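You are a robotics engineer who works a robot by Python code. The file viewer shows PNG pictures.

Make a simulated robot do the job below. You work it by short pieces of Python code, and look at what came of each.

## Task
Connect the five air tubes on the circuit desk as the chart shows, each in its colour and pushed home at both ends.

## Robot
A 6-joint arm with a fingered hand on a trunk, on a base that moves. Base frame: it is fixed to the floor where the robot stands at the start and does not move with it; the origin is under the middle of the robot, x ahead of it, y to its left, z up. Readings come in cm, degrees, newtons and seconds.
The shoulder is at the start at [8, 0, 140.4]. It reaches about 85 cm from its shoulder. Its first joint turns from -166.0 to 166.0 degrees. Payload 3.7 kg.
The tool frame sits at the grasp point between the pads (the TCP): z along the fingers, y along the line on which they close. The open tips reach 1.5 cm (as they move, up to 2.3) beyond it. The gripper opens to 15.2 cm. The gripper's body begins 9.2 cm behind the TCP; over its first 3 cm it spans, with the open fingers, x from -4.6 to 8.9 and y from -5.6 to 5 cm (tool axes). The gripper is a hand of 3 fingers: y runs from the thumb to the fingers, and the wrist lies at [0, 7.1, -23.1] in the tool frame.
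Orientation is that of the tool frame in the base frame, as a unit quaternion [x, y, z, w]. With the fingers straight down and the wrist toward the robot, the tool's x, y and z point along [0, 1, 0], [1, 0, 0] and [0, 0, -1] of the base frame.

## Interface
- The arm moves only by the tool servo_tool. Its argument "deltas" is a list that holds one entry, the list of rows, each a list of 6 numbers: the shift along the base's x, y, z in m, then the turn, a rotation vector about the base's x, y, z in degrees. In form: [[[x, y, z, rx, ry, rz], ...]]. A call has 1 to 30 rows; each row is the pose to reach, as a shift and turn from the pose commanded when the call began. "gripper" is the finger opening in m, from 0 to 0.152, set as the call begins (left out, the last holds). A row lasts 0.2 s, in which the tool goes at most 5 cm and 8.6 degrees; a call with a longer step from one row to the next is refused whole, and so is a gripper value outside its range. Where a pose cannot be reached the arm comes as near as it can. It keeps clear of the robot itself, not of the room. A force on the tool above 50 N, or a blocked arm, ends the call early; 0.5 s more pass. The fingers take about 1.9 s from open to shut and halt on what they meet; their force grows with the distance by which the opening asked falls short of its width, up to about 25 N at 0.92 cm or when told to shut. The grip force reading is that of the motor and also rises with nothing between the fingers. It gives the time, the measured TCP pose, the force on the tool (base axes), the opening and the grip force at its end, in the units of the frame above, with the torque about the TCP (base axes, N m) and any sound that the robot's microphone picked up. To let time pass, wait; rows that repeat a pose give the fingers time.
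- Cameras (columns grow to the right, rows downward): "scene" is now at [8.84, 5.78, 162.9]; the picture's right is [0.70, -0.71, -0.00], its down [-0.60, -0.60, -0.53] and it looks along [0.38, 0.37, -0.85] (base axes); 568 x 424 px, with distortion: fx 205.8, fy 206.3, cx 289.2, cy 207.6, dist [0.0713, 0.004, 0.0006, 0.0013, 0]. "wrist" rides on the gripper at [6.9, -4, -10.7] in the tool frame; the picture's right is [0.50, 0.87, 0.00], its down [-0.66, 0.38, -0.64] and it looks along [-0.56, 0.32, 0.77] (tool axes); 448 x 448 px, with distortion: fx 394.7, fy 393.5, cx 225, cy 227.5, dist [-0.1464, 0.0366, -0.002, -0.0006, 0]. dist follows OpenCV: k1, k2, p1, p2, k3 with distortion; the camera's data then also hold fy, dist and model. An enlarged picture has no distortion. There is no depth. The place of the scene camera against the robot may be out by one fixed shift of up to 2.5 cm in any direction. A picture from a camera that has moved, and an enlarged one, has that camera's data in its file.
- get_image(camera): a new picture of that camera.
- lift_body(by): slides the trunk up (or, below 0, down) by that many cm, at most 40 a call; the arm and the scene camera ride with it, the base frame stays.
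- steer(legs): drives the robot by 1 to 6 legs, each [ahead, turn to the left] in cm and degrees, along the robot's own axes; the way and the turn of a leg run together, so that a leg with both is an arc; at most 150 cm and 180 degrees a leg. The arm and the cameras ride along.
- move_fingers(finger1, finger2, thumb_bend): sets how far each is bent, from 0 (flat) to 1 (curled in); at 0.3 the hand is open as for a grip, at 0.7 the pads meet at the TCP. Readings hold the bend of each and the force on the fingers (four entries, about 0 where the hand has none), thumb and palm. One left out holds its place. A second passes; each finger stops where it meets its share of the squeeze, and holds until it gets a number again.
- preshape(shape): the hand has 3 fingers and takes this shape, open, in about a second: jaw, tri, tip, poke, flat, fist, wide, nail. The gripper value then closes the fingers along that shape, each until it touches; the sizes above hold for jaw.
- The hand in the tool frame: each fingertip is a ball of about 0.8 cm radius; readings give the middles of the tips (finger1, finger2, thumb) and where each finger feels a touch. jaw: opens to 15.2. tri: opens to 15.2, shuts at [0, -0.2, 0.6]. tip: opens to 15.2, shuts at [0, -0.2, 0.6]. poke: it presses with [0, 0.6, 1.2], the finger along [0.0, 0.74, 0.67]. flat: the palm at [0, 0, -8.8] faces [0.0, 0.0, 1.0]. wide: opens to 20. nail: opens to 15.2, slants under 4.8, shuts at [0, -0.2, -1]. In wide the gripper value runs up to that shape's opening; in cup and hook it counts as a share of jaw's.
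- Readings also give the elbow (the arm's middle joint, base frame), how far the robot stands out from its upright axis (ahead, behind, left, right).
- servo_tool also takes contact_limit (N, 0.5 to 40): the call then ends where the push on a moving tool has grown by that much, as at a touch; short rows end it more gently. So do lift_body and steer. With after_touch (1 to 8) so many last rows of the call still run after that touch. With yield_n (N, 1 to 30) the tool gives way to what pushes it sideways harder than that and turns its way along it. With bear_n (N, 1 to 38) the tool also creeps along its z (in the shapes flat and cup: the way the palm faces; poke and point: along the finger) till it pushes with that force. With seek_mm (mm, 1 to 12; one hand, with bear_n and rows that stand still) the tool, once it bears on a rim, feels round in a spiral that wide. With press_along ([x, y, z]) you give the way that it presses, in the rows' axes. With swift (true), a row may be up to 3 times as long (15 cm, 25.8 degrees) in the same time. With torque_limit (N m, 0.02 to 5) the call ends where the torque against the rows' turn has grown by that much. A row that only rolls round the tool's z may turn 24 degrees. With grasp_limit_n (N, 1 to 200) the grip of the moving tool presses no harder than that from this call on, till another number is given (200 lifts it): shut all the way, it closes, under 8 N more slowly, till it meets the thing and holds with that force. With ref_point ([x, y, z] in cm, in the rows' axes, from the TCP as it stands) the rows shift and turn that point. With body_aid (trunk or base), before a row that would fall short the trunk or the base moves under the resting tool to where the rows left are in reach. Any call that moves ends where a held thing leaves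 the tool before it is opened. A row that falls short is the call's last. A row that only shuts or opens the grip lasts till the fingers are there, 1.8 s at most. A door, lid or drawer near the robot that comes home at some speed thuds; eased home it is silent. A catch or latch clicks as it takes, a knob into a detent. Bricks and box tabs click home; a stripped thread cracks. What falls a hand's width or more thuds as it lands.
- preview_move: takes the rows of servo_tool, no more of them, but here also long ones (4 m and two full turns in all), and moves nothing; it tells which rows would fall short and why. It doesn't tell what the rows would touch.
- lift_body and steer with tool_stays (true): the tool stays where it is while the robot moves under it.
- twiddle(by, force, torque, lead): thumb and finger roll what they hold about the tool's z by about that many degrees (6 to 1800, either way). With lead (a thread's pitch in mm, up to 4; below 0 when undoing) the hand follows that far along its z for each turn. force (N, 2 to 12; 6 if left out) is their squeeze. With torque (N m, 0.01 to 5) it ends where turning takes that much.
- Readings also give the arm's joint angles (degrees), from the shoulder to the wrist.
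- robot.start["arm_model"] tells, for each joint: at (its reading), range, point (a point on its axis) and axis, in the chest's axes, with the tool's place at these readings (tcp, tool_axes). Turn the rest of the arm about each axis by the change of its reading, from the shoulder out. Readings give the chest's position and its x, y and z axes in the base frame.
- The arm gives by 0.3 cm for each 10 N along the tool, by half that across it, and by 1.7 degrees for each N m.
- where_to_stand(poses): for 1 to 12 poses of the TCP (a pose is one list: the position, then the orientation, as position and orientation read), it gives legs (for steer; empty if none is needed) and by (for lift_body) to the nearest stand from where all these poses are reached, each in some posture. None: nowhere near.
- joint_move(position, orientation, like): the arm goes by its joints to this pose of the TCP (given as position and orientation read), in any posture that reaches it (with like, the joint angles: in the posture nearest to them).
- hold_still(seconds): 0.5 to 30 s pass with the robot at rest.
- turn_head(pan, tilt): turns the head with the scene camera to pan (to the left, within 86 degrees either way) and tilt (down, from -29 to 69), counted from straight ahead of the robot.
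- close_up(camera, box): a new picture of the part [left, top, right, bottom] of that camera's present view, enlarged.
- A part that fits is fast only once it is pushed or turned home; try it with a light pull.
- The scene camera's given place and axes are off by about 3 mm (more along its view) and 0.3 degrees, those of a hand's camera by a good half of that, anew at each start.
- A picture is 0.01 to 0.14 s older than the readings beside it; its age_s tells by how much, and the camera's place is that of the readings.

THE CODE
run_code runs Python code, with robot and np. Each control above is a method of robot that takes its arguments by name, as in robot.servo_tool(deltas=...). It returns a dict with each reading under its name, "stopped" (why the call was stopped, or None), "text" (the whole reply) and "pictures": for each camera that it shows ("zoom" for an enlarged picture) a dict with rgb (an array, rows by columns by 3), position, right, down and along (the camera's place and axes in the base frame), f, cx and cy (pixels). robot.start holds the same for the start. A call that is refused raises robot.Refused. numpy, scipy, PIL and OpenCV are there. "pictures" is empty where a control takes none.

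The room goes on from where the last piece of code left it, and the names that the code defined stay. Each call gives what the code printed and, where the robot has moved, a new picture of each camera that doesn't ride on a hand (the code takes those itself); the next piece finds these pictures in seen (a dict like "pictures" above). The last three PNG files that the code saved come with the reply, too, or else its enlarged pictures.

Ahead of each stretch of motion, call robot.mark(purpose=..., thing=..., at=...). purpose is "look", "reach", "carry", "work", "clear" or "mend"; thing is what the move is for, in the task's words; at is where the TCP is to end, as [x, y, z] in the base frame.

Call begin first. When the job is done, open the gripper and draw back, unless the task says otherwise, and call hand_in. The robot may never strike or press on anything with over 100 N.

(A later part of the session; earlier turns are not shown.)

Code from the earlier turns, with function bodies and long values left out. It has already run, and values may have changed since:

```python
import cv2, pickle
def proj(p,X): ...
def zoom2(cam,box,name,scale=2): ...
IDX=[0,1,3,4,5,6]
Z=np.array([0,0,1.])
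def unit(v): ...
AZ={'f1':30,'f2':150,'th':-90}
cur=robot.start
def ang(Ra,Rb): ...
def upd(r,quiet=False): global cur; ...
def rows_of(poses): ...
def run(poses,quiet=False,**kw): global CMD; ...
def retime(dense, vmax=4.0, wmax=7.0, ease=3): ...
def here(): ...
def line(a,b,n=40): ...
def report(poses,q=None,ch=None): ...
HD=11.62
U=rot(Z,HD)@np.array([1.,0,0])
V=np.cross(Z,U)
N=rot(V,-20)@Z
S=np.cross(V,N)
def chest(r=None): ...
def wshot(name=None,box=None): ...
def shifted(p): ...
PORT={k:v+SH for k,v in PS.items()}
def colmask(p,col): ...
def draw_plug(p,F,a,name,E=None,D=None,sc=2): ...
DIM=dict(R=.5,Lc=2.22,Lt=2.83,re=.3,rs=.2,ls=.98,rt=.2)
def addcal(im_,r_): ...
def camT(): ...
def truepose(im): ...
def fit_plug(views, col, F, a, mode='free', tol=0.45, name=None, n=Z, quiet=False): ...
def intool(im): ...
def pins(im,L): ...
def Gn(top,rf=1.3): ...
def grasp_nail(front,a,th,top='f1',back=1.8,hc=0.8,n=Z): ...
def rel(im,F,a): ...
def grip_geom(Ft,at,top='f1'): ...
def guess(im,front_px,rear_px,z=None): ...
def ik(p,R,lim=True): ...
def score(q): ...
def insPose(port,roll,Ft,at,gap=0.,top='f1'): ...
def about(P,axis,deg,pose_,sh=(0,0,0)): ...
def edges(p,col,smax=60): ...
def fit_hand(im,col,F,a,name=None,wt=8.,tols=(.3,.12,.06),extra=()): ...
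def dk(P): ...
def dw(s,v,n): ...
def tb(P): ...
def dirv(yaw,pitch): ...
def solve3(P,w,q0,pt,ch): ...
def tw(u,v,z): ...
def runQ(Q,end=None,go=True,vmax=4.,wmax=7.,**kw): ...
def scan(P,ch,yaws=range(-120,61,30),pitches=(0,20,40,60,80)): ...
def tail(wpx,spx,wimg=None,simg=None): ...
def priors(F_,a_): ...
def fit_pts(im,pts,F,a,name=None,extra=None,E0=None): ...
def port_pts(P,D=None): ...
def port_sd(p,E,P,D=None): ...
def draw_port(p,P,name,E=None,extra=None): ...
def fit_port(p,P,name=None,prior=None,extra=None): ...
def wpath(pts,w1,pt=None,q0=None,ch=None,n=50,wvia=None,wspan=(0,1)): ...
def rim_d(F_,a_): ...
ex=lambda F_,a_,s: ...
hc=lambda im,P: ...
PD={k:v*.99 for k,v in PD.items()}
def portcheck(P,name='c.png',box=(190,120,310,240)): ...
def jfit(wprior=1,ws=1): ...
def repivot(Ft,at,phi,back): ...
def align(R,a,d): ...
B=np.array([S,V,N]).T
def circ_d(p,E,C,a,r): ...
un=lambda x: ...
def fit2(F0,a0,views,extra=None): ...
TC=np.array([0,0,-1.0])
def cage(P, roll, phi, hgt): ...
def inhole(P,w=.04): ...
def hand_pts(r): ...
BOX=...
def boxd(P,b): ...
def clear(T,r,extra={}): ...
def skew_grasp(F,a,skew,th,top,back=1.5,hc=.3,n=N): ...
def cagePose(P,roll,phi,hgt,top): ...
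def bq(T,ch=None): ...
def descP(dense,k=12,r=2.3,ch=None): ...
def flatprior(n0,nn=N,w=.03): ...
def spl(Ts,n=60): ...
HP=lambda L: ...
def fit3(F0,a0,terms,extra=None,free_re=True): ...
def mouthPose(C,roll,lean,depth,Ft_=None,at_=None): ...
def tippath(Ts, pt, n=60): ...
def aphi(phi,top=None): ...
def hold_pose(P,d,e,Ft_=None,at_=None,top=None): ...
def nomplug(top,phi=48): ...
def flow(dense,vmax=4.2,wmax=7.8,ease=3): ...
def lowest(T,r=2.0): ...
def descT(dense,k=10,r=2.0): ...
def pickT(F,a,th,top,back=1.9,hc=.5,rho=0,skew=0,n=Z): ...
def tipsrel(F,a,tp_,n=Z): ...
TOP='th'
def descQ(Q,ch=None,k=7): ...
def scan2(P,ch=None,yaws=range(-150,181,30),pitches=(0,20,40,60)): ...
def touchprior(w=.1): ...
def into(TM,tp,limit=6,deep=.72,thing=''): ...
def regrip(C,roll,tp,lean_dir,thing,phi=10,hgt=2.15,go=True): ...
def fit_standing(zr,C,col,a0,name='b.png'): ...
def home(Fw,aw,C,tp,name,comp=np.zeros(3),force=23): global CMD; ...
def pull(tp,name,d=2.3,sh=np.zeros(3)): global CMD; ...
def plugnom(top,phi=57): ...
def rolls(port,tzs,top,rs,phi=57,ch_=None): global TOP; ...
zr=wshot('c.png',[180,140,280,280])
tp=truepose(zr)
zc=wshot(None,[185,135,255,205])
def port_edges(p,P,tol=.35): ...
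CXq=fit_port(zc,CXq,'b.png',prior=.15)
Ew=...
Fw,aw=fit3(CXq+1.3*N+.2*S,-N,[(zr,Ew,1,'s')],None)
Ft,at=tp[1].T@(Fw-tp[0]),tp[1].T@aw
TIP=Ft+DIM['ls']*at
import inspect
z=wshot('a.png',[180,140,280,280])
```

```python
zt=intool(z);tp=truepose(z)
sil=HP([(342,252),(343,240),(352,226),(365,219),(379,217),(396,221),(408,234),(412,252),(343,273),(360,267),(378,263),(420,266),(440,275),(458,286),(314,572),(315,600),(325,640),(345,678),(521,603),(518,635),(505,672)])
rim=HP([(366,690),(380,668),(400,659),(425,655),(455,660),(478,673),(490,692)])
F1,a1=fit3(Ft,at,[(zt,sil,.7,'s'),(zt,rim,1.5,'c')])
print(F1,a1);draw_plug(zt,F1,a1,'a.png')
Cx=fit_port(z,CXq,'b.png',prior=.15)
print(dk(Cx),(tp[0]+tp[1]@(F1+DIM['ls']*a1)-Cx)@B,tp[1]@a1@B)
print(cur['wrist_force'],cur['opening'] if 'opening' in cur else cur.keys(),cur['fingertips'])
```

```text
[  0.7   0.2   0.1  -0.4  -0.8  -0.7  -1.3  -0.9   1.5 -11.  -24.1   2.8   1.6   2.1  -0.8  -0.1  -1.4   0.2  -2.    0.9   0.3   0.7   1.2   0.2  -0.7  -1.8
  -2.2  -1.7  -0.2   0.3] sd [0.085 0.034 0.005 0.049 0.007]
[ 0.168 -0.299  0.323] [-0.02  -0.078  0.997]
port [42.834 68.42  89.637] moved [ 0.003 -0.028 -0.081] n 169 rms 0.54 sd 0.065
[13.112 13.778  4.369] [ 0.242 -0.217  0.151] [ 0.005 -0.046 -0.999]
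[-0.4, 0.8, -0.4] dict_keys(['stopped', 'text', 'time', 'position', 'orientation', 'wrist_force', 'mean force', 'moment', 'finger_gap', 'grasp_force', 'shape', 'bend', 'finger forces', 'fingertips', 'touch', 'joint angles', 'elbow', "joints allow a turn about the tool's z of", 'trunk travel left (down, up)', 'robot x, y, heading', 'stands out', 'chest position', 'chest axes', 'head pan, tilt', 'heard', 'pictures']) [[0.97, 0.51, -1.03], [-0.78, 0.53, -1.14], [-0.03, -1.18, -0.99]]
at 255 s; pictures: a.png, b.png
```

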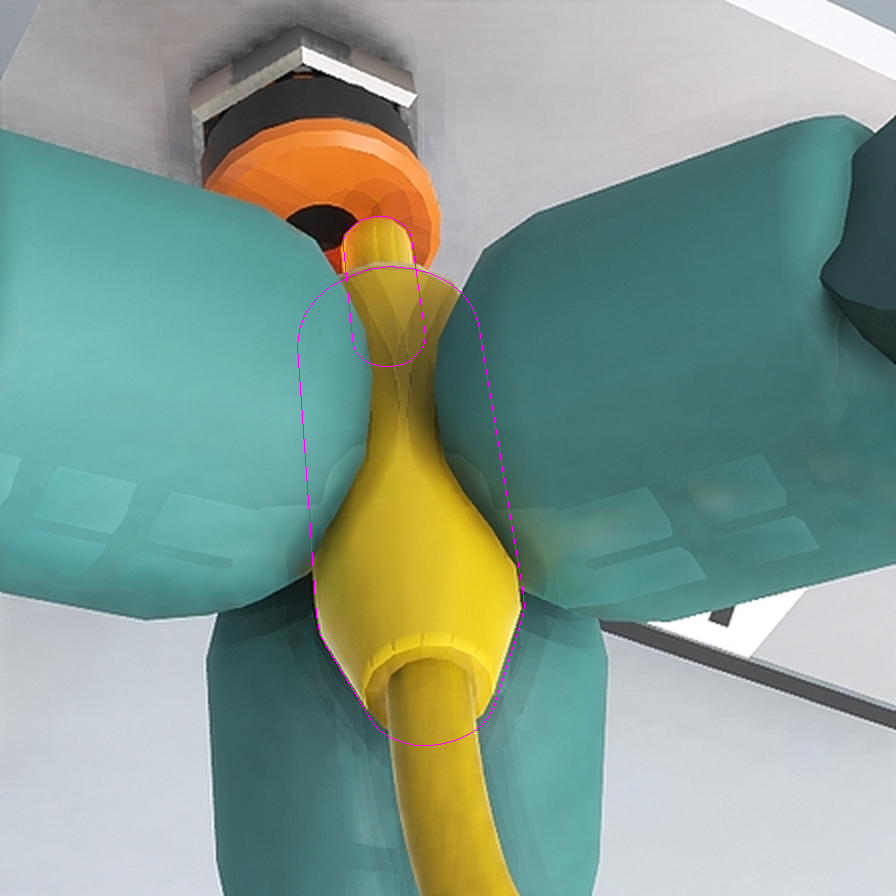

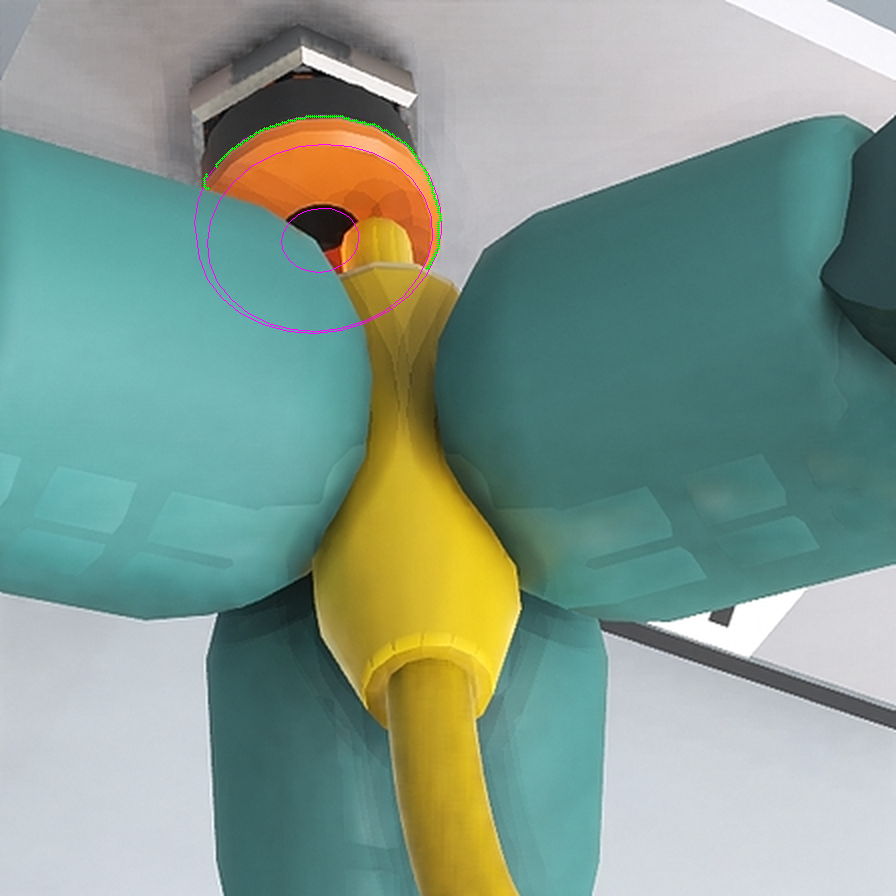

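```python
Ft,at=F1,a1;TIP=Ft+DIM['ls']*at;CX=Cx
def upright(tp,C,hgt):
    Q_=align(np.eye(3),tp[1]@at,-N);R=Q_@tp[1];return C+hgt*N-R@TIP,R
CMD=tp
T=upright(tp,CX,.6)
robot.mark(purpose='mend',thing='yellow tube plug at port X',at=[float(x) for x in T[0]])
r=run([(tp[0]+.25*N,tp[1])]+line((tp[0]+.4*N,tp[1]),T,3)[1:]+[T],gripper=0.0,grasp_limit_n=25)
z=wshot('a.png',[180,140,280,280]);tp=truepose(z);zt=intool(z)
print((tp[0]-T[0])@B,ang(tp[1],T[1]))
Cx=fit_port(z,CX,'b.png',prior=.15,extra=(tp[0]+tp[1]@Ft,tp[1]@at))
print(dk(Cx),(tp[0]+tp[1]@TIP-Cx)@B,tp[1]@at@B)
```

```text
t 255.6 stop None p [41.86, 67.52, 91.43] F [0.0, 0.9, 0.0] M [-0.01, 0.0, 0.01] gap 0.56 grip 17.3 q [-22.2, -8.5, 0.0, 116.7, 24.5, -75.3, 109.1]
   tips [[0.97, 0.51, -1.03], [-0.78, 0.53, -1.14], [-0.03, -1.18, -0.99]] ff [15.5, 13.8, 0.0, 0.1, 14.8, 0.0] bend [0.74, 0.75, 0.61] chest [7.3, 44.56, 142.65]
   >> touch: [[0.62, 0.15, -0.81], [-0.3, 0.16, -0.71], [0.08, -0.6, -0.56]]
   >> joints allow a turn about the tool's z of: [40.0, -60.0]
[-0.086 -0.19   0.005] 0.2431960139961816
port [42.823 68.262 89.696] moved [-0.01  -0.157  0.059] n 246 rms 0.45 sd 0.035
[13.092 13.626  4.439] [-0.062 -0.039  0.535] [ 0.004 -0.001 -1.   ]
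at 256 s; pictures: scene, a.png, b.png
```

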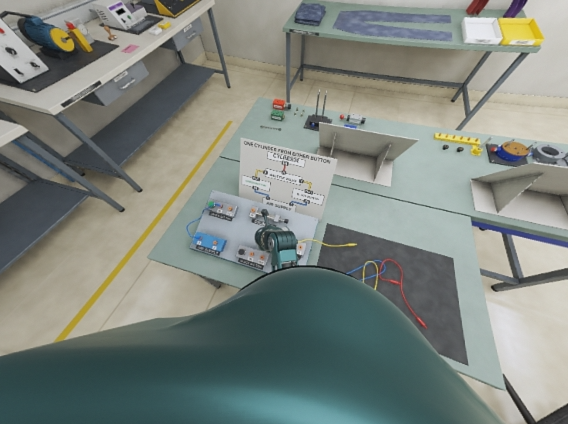

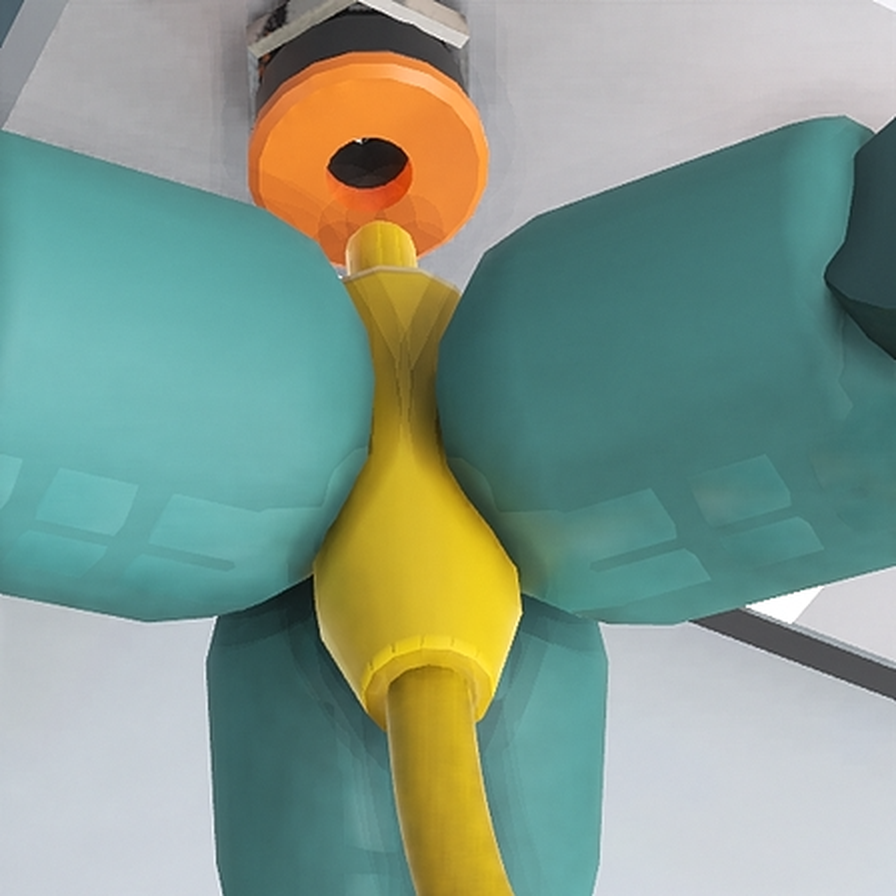

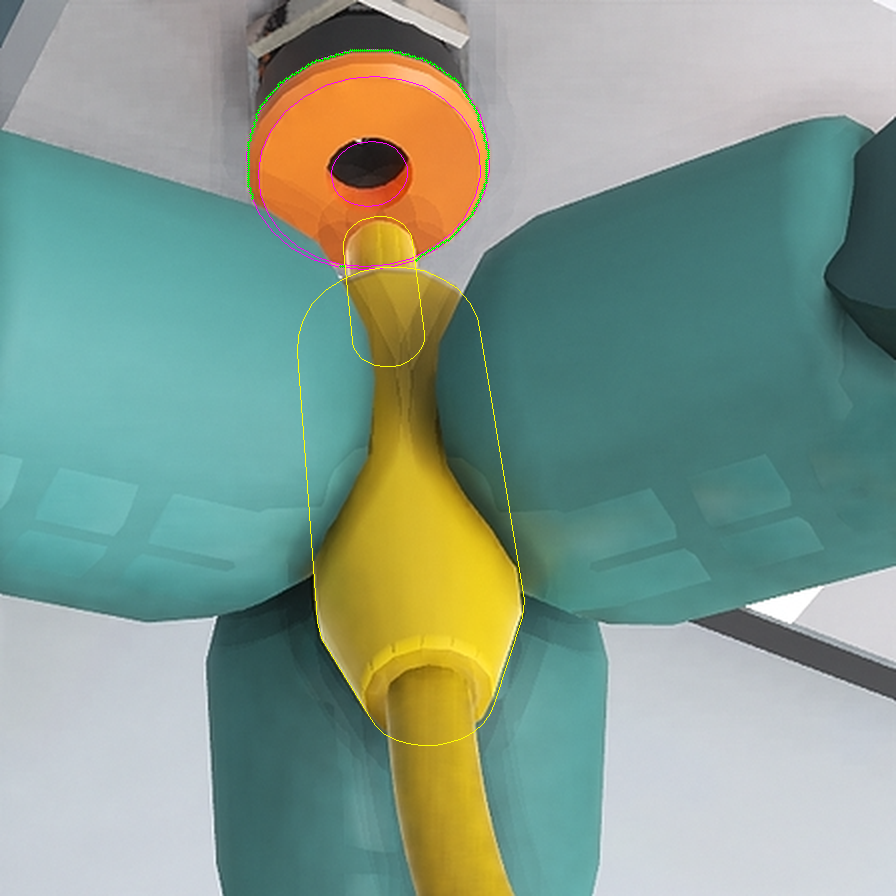

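```python
T0=here();d=.05*S+.035*V
robot.mark(purpose='work',thing='push yellow tube plug home in port X',at=[float(x) for x in T0[0]-1.45*N])
path=[(T0[0]+d-x*N,T0[1]) for x in (.2,.4,.55,.7,.85,1.0,1.15,1.3)]
r=run(path,contact_limit=7)
z=wshot('a.png',[180,140,280,280]);t2=truepose(z)
print('F',np.array(cur['wrist_force'])@B,'tip',(t2[0]+t2[1]@TIP-Cx)@B)
```

```text
t 258.1 stop stopped in row 8: the force on the tool changed by as much as was asked; the commanded pose now lies on the row's line, as far along as the tool got p [42.39, 67.92, 90.46] F [-1.8, -0.9, -0.4] M [0.03, -0.02, 0.0] gap 0.56 grip 24.9 q [-21.9, -8.1, 0.0, 114.2, 24.9, -73.5, 108.0]
   tips [[0.97, 0.51, -1.03], [-0.78, 0.53, -1.14], [0.03, -1.07, -1.05]] ff [21.0, 20.8, 0.0, 0.1, 22.0, 0.1] bend [0.74, 0.75, 0.61] chest [7.28, 44.56, 142.65]
   >> touch: [[0.55, 0.21, -0.69], [-0.29, 0.08, -0.62], [0.01, -0.53, -0.63]]
   >> joints allow a turn about the tool's z of: [40.0, -60.0]
   >> stopped in row 8: the force on the tool changed by as much as was asked; the commanded pose now lies on the row's line, as far along as the tool got
F [-1.964 -0.519  0.289] tip [ 0.146  0.093 -0.493]
at 258 s; pictures: scene, a.png
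```

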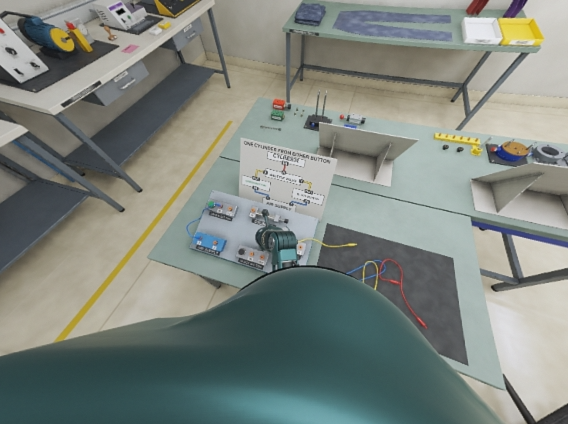

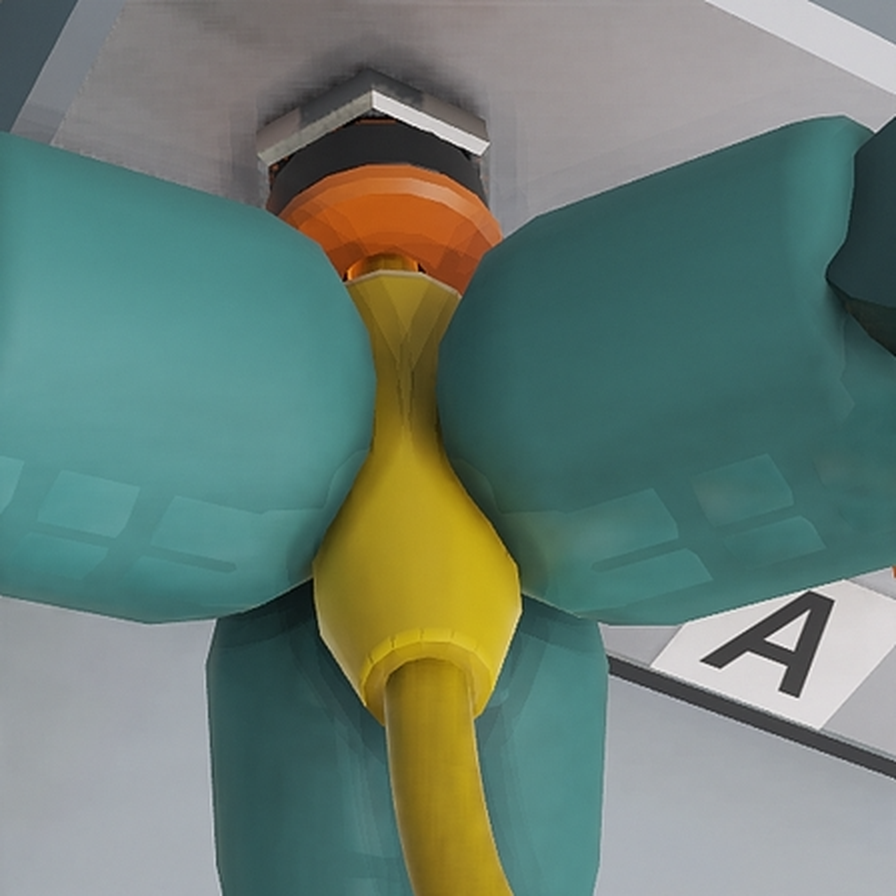

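```python
def push(n=6,force=24,**kw):
    global CMD
    r=upd(robot.servo_tool(deltas=[[[0,0,0,0,0,0]]*n],bear_n=force,press_along=[float(x) for x in -N],**kw));CMD=None
    print('F',np.array(cur['wrist_force'])@B,'heard',cur.get('heard'));return r
r=push()
z=wshot('a.png',[180,140,280,280]);t3=truepose(z)
print('tip',(t3[0]+t3[1]@TIP-Cx)@B,t3[1]@at@B)
```

```text
t 259.5 stop None p [42.65, 67.91, 89.9] F [-8.5, -3.7, 18.8] M [0.06, -0.01, 0.0] gap 0.65 grip 24.2 q [-21.5, -7.5, 0.0, 112.0, 25.5, -72.3, 106.9]
   tips [[1.02, 0.62, -1.05], [-0.82, 0.51, -1.11], [0.03, -1.07, -1.05]] ff [25.7, 26.7, 0.0, 0.0, 28.3, 0.0] bend [0.74, 0.75, 0.61] chest [6.86, 44.33, 142.83]
   >> mean force: [-5.61, -1.7, 12.36]
   >> touch: [[0.6, 0.2, -0.63], [-0.26, -0.04, -0.57], [0.12, -0.58, -0.53]]
   >> joints allow a turn about the tool's z of: [40.0, -70.0]
   >> heard: snap
F [-2.094 -1.912 20.769] heard snap
tip [ 0.137  0.087 -1.156] [ 0.006  0.003 -1.   ]
at 260 s; pictures: scene, a.png
```

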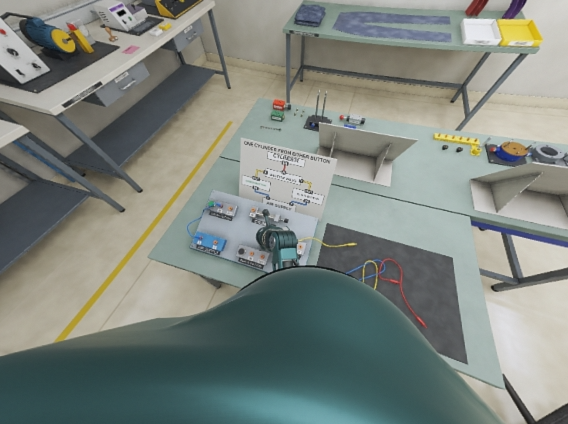

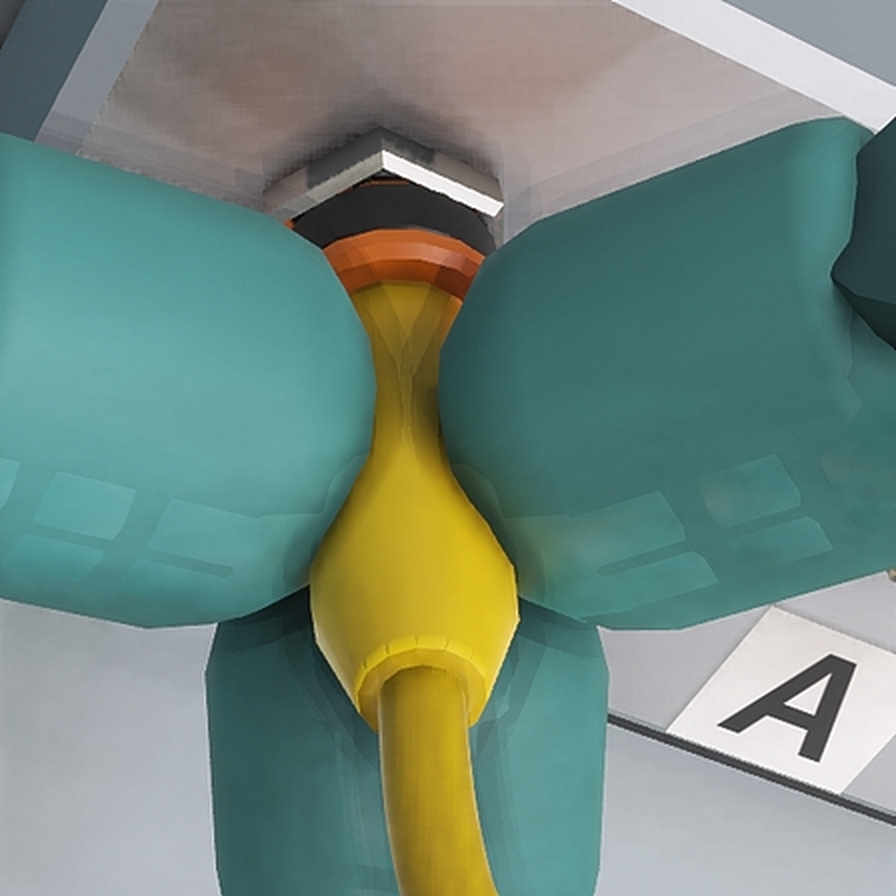

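```python
def step(d,n=3,hold=2,**kw):
    global CMD
    rows=[list(map(float,np.r_[d*(i+1)/n/100,0,0,0])) for i in range(n)];rows+=[rows[-1]]*hold
    r=upd(robot.servo_tool(deltas=[rows],**kw),True);CMD=None
    F=np.array(cur.get('mean force') or cur['wrist_force'])@B;print('F',np.round(F,1),'now',np.round(np.array(cur['wrist_force'])@B,1),'stop',r['stopped'],'heard',cur.get('heard'));return F
def lightpull(name,target=4.):
    f0=np.array(cur['wrist_force'])@N
    robot.mark(purpose='work',thing='light pull on '+name,at=[float(x) for x in cur['position']])
    d=(f0+target)/24.;f1=step(d*N,4)[2];k=np.clip((f0-f1)/d,8,30);print('k',k)
    for i in range(2):
        if f1<-target+1.3 or cur.get('heard'): break
        d=min((f1+target)/k,.9);f1=step(d*N,2 if d<.5 else 3)[2]
    return f1
f=lightpull('yellow tube at port X')
z=wshot('a.png',[180,140,280,280]);t4=truepose(z)
print('tip',(t4[0]+t4[1]@TIP-Cx)@B,t4[1]@at@B)
```

```text
F [-1.1  0.3  0.2] now [-0.8 -0.4  1.3] stop None heard None
k 19.944773703961907
F [-1.5  0.1 -4.8] now [-2.9 -0.6 -4.7] stop None heard None
tip [-0.017 -0.059 -0.971] [-0.007 -0.004 -1.   ]
at 262 s; pictures: scene, a.png
```

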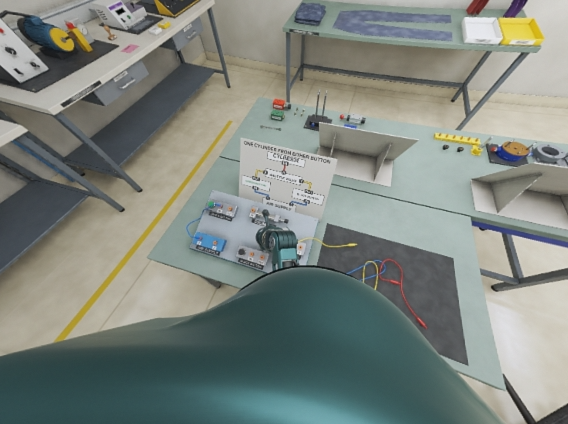

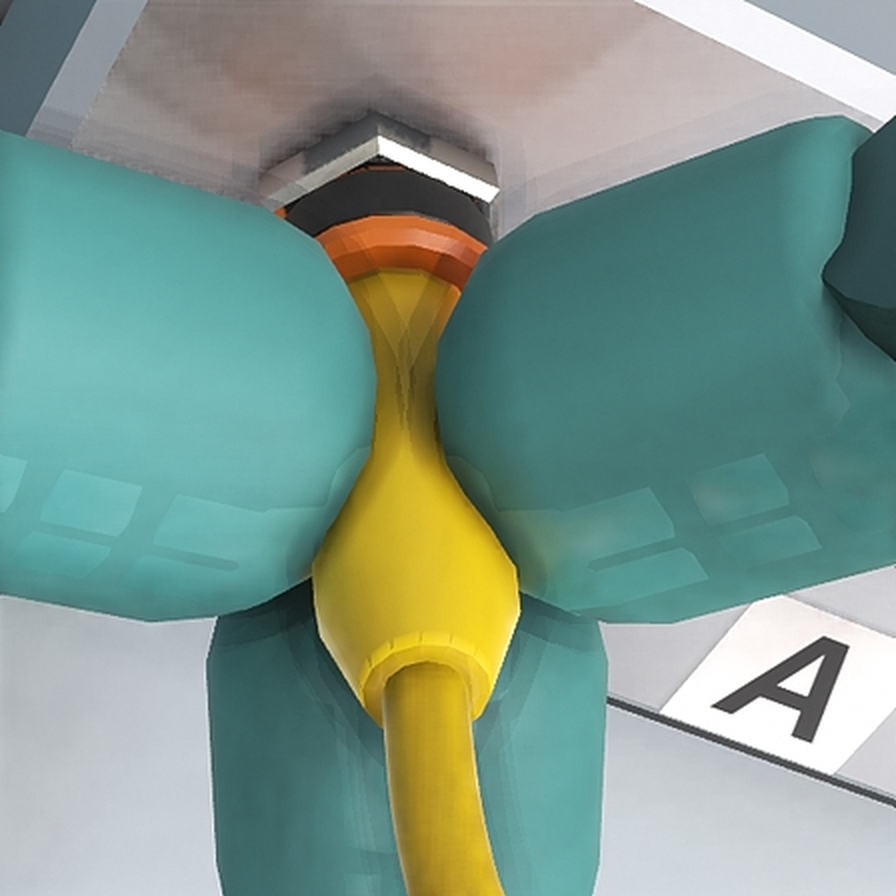

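```python
DONE=['gIN','s1','X']
zs=zoom2('scene',[290,215,380,275],'a.png');zs2=zoom2('scene',[320,240,440,340],'b.png')
print(zs['rgb'].shape, HD, AZ, IDX)
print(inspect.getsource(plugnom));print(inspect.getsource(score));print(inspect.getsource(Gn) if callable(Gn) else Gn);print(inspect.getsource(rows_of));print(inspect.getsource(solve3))
```

```text
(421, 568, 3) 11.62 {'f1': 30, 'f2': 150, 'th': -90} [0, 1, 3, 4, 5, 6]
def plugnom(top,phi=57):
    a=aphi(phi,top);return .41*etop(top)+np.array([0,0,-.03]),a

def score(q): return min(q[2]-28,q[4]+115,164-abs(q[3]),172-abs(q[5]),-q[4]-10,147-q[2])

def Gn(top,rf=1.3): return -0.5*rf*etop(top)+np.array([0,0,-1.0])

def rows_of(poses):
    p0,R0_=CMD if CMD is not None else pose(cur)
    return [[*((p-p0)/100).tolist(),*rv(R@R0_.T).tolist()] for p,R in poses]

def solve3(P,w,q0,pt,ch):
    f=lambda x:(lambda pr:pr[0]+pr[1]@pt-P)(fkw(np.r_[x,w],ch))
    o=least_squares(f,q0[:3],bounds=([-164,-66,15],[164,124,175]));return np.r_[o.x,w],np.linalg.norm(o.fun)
at 262 s; pictures: a.png, b.png
```

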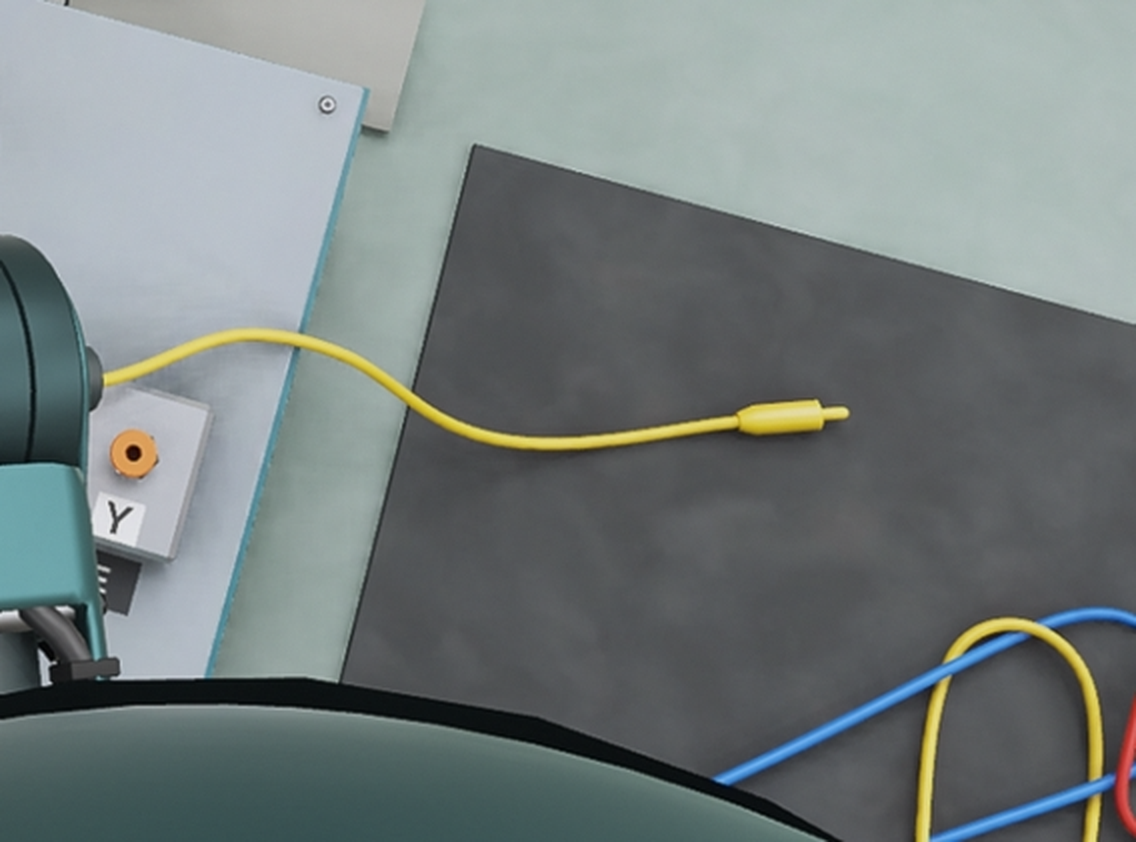

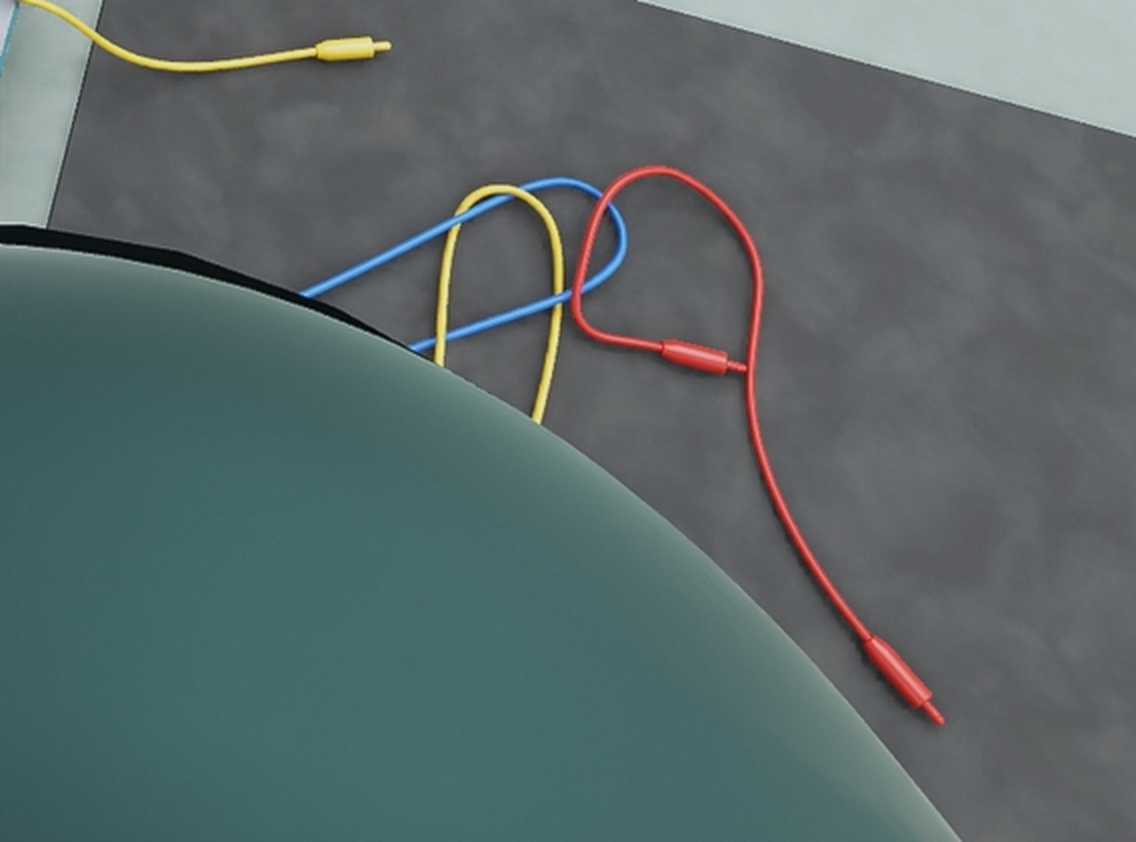

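```python
im=shifted(zs)
Fg,ag=guess(im,(821,414),(738,422),80.67);Fg,ag=fit_plug([im],'yellow' if 'yellow' in inspect.getsource(colmask) else 'y',Fg,ag,'flat',.45,'a.png')
print(tb(Fg),np.degrees(np.arctan2(ag@V,ag@U)))
ch0=chest()
for top in ('f1','th'):
    for th_ in (22,):
        T=pickT(Fg,ag,th_,top,1.95,.45)
        print(top,[(tz,bq(T,(np.r_[ch0[0][:2],tz],ch0[1])),bq((T[0]+5*Z,T[1]),(np.r_[ch0[0][:2],tz],ch0[1]))) for tz in (129,136,142.7)])
for top in ('f1','th'): rolls('gOUT',(136,142.7),top,range(-180,180,15))
print(BOX)
```

```text
fit flat [60.705 40.614 80.67 ] [ 0.551 -0.834  0.   ] n 114 med 0.39
[ 22.731 -17.057  80.67 ] -68.1566332809347
f1 [(129, (30, (20, 14, 97, 21, -85, 107)), (21, (20, 17, 105, 21, -94, 111))), (136, (44, (20, 13, 84, 23, -71, 101)), (34, (20, 13, 94, 22, -81, 105))), (142.7, (39, (20, 15, 67, 26, -57, 94)), (47, (20, 13, 80, 23, -68, 100)))]
th [(129, (37, (2, 13, 90, -57, -78, -112)), (31, (2, 15, 99, -56, -84, -121))), (136, (45, (2, 14, 74, -61, -70, -98)), (40, (2, 13, 86, -58, -75, -109))), (142.7, (23, (2, 19, 51, -68, -62, -81)), (41, (2, 15, 69, -62, -68, -95)))]
   gOUT f1 -165 [(0.03, 'f1k', 'grn'), (0.25, 'f2k', 'gIN')] 136:(-68, 27, 48, -95, -91, -25)>(61, -60, -97, -75)
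   gOUT f1 -150 [(0.25, 'f1k', 'grn')] 136:(-64, 16, 67, -98, -73, -36)>(69, -60, -88, -89) 142.7:(-64, 24, 38, -104, -77, -14)>(53, -61, -80, -76)
   gOUT f1 -135 [(0.22, 'f1k', 'grn')] 136:(-58, 9, 78, -99, -52, -42)>(76, -57, -79, -104) 142.7:(-58, 13, 57, -111, -56, -22)>(61, -61, -71, -91)
   gOUT f1 -120 [(0.12, 'f1k', 'grn')] 136:(-50, 5, 86, -97, -28, -49)>(81, -51, -70, -119) 142.7:(-50, 8, 67, -123, -34, -20)>(68, -56, -62, -106)
   gOUT f1 -60 [(0.37, 'f1k', 'grn')] 136:(-25, 23, 74, 71, -56, 130)>(90, 1, -60, 163) 142.7:(-25, 25, 56, 82, -52, 110)>(78, 1, -46, 163)
   gOUT f1 -45 [(0.46, 'f1d', 'grn')] 136:(-24, 33, 60, 71, -70, 123)>(88, 12, -66, 145) 142.7:(-24, 38, 36, 79, -65, 103)>(77, 14, -53, 142)
   gOUT f1 -30 [(0.31, 'f1k', 'grn')] 136:(-25, 47, 36, 69, -79, 111)>(85, 21, -73, 130)
   gOUT th -180 [(-0.1, 'f1k', 'gIN'), (0.22, 'thk', 'grn')] 142.7:(-62, 27, 57, -28, -72, 70)>(43, 11, -98, 49)
   gOUT th -165 [(0.03, 'thk', 'grn'), (0.25, 'f1k', 'gIN')] 142.7:(-59, 21, 68, -26, -72, 51)>(36, 5, -100, 37)
   gOUT th -75 [(0.29, 'thk', 'grn')] 136:(-36, 26, 85, -3, -91, -69)>(53, -44, -110, -53) 142.7:(-36, 25, 72, -3, -78, -68)>(32, -41, -96, -40)
   gOUT th -60 [(0.37, 'thk', 'grn')] 136:(-35, 32, 77, -2, -92, -84)>(58, -49, -104, -67) 142.7:(-35, 31, 64, -2, -78, -84)>(39, -47, -93, -55)
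   gOUT th -45 [(0.46, 'thd', 'grn')] 136:(-35, 38, 67, -2, -91, -99)>(62, -51, -98, -81) 142.7:(-35, 38, 52, -2, -76, -98)>(46, -51, -88, -69)
   gOUT th -30 [(0.31, 'thk', 'grn')] 136:(-36, 46, 54, -3, -88, -112)>(67, -52, -90, -95) 142.7:(-36, 48, 34, -3, -70, -111)>(52, -53, -81, -83)
   gOUT th -15 [(0.25, 'f2k', 'gIN'), (0.35, 'thk', 'grn')] 136:(-38, 55, 36, -5, -81, -125)>(72, -50, -83, -109)
   gOUT th 150 [(-0.09, 'thk', 'grn'), (0.31, 'f1k', 'gIN')] 136:(-63, 39, 50, -28, -83, 99)>(69, 20, -102, 80)
   gOUT th 165 [(0.03, 'thk', 'grn'), (0.06, 'f1k', 'gIN')] 136:(-63, 32, 64, -28, -85, 81)>(64, 17, -108, 66) 142.7:(-63, 35, 42, -30, -69, 90)>(50, 16, -95, 62)
{'sup': (2.4, 7.25, 35.3, 48.6, 3.05), 'blk': (2.4, 7.25, 15.5, 29.15, 3.05), 'grn': (17.5, 22.1, 35.5, 48.4, 3.05), 'shu': (10.4, 15.2, 1.5, 15.5, 3.05), 'cyl': (19.4, 24.2, 8, 29.5, 3.1), 'bbut': (3.5, 6.1, 25.3, 27.9, 4.5), 'gbut': (18.7, 21.3, 45.2, 47.8, 4.5)}
at 262 s; pictures: a.png
```

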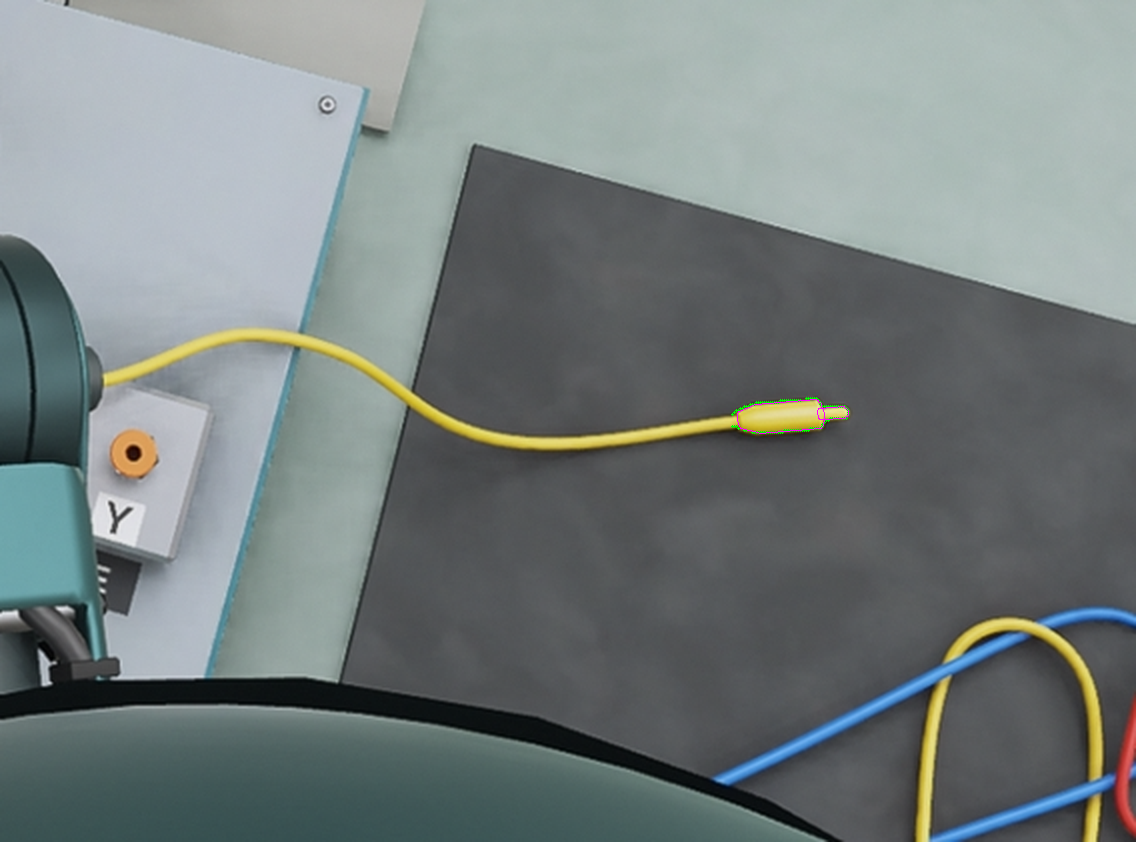

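```python
TOP='f1'
TP=pickT(Fg,ag,22,'f1',1.95,.45)
c0=(t4[0]+.24*N,t4[1])
Tu=(c0[0]+7.5*N,c0[1]);Th=(TP[0]+5*Z,TP[1])
mid=line(Tu,Th,11)
Ts=[c0,(c0[0]+3.5*N,c0[1]),(Tu[0]-.3*V,Tu[1]),(mid[2][0]+3*Z,mid[2][1]),(mid[6][0]+4*Z,mid[7][1]),Th]
dense=spl(Ts);descT(dense,10,2.05)
path=retime(dense,3.8,7,3);report(path)
```

```text
(-22, -8, 113, 25, -74, 108) tab [10.1 13.4 91.1] tilt 21 low z 89.7 (0.15, 'f1t', 'X')
(-23, -8, 121, 24, -80, 112) tab [ 9.  13.4 94.1] tilt 21 low z 92.8 (1.4, 'tht', 'X')
(-24, -8, 130, 23, -88, 116) tab [ 7.5 13.1 98.1] tilt 21 low z 96.7 (5.35, 'tht', 'X')
(-18, -7, 130, 24, -90, 115) tab [ 8.8 10.7 98.5] tilt 21 low z 97.1 (5.17, 'tht', 'X')
(-9, -5, 129, 24, -93, 114) tab [11.2  6.  98.7] tilt 21 low z 97.4 (5.92, 'thk', 'X')
(-2, -3, 124, 23, -91, 113) tab [13.4  1.8 97.7] tilt 21 low z 96.4 (7.01, 'f2t', 'Y')
(5, 0, 116, 22, -88, 111) tab [15.9 -3.2 95.5] tilt 21 low z 94.3 (6.55, 'thk', 'shu')
(10, 3, 108, 22, -83, 109) tab [17.8 -7.1 93.4] tilt 21 low z 92.2 (7.98, 'thk', 'shu')
(16, 7, 96, 22, -77, 104) tab [ 20.1 -11.6  90.2] tilt 22 low z 89.0 (10.71, 'f2m', 'shu')
(20, 13, 80, 23, -68, 100) tab [ 22.2 -15.8  86.4] tilt 22 low z 85.2 (13.62, 'f2p', 'shu')
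15 rows; qmin [-23.  -8.  80.  22. -93. 100.] qmax [ 20.  13. 130.  25. -68. 116.] end [ 20.  13.  80.  23. -68. 100.] maxstep 8.3
at 262 s; pictures: none, as the robot has not moved
```

```python
CMD=c0
robot.mark(purpose='reach',thing='free plug of the yellow tube',at=[float(x) for x in Th[0]])
r=run([(c0[0]-.2*N,c0[1])]*2+path,gripper=.025,contact_limit=None) if False else run([(c0[0]-.2*N,c0[1])]*2+path,gripper=.025)
w=wshot('a.png');tp=truepose(w);print((tp[0]-Th[0]),ang(tp[1],Th[1]))
uv=proj(w,[Fg-1.4*ag])[0];print(uv)
bx=[int(uv[0]-60),int(uv[1]-60),int(uv[0]+60),int(uv[1]+60)]
z=wshot(None,bx);F2,a2=fit_plug([z],'y',Fg,ag,'flat',.6,'b.png');print(F2-Fg,np.degrees(np.arctan2(a2@V,a2@U)))
F3,a3=fit_plug([z],'y',F2,a2,'level',.2)
zs=zoom2('scene',[180,190,340,290],'c.png')
```

```text
t 266.0 stop None p [60.29, 41.46, 85.33] F [0.3, -0.7, 0.0] M [-0.04, 0.0, -0.03] gap 2.47 grip 0.1 q [20.3, 12.6, 0.0, 80.3, 23.2, -67.3, 99.6]
   tips [[1.82, 0.96, -1.07], [-1.81, 1.02, -0.9], [0.04, -2.12, -1.01]] ff [0.1, 0.1, 0.0, 0.0, 0.0, 0.1] bend [0.7, 0.7, 0.55] chest [7.17, 44.46, 142.74]
   >> joints allow a turn about the tool's z of: [50.0, -290.0]
[ 0.075  0.099 -0.114] 0.40799717895063653
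[185.638 169.788]
fit flat [60.531 40.695 80.67 ] [ 0.54  -0.841  0.   ] n 371 med 1.14
[-0.174  0.081  0.   ] -68.9034456810184
fit level [60.708 40.885 81.245] [ 0.538 -0.843  0.   ] n 371 med 0.39
at 266 s; pictures: scene, a.png, b.png, c.png
```

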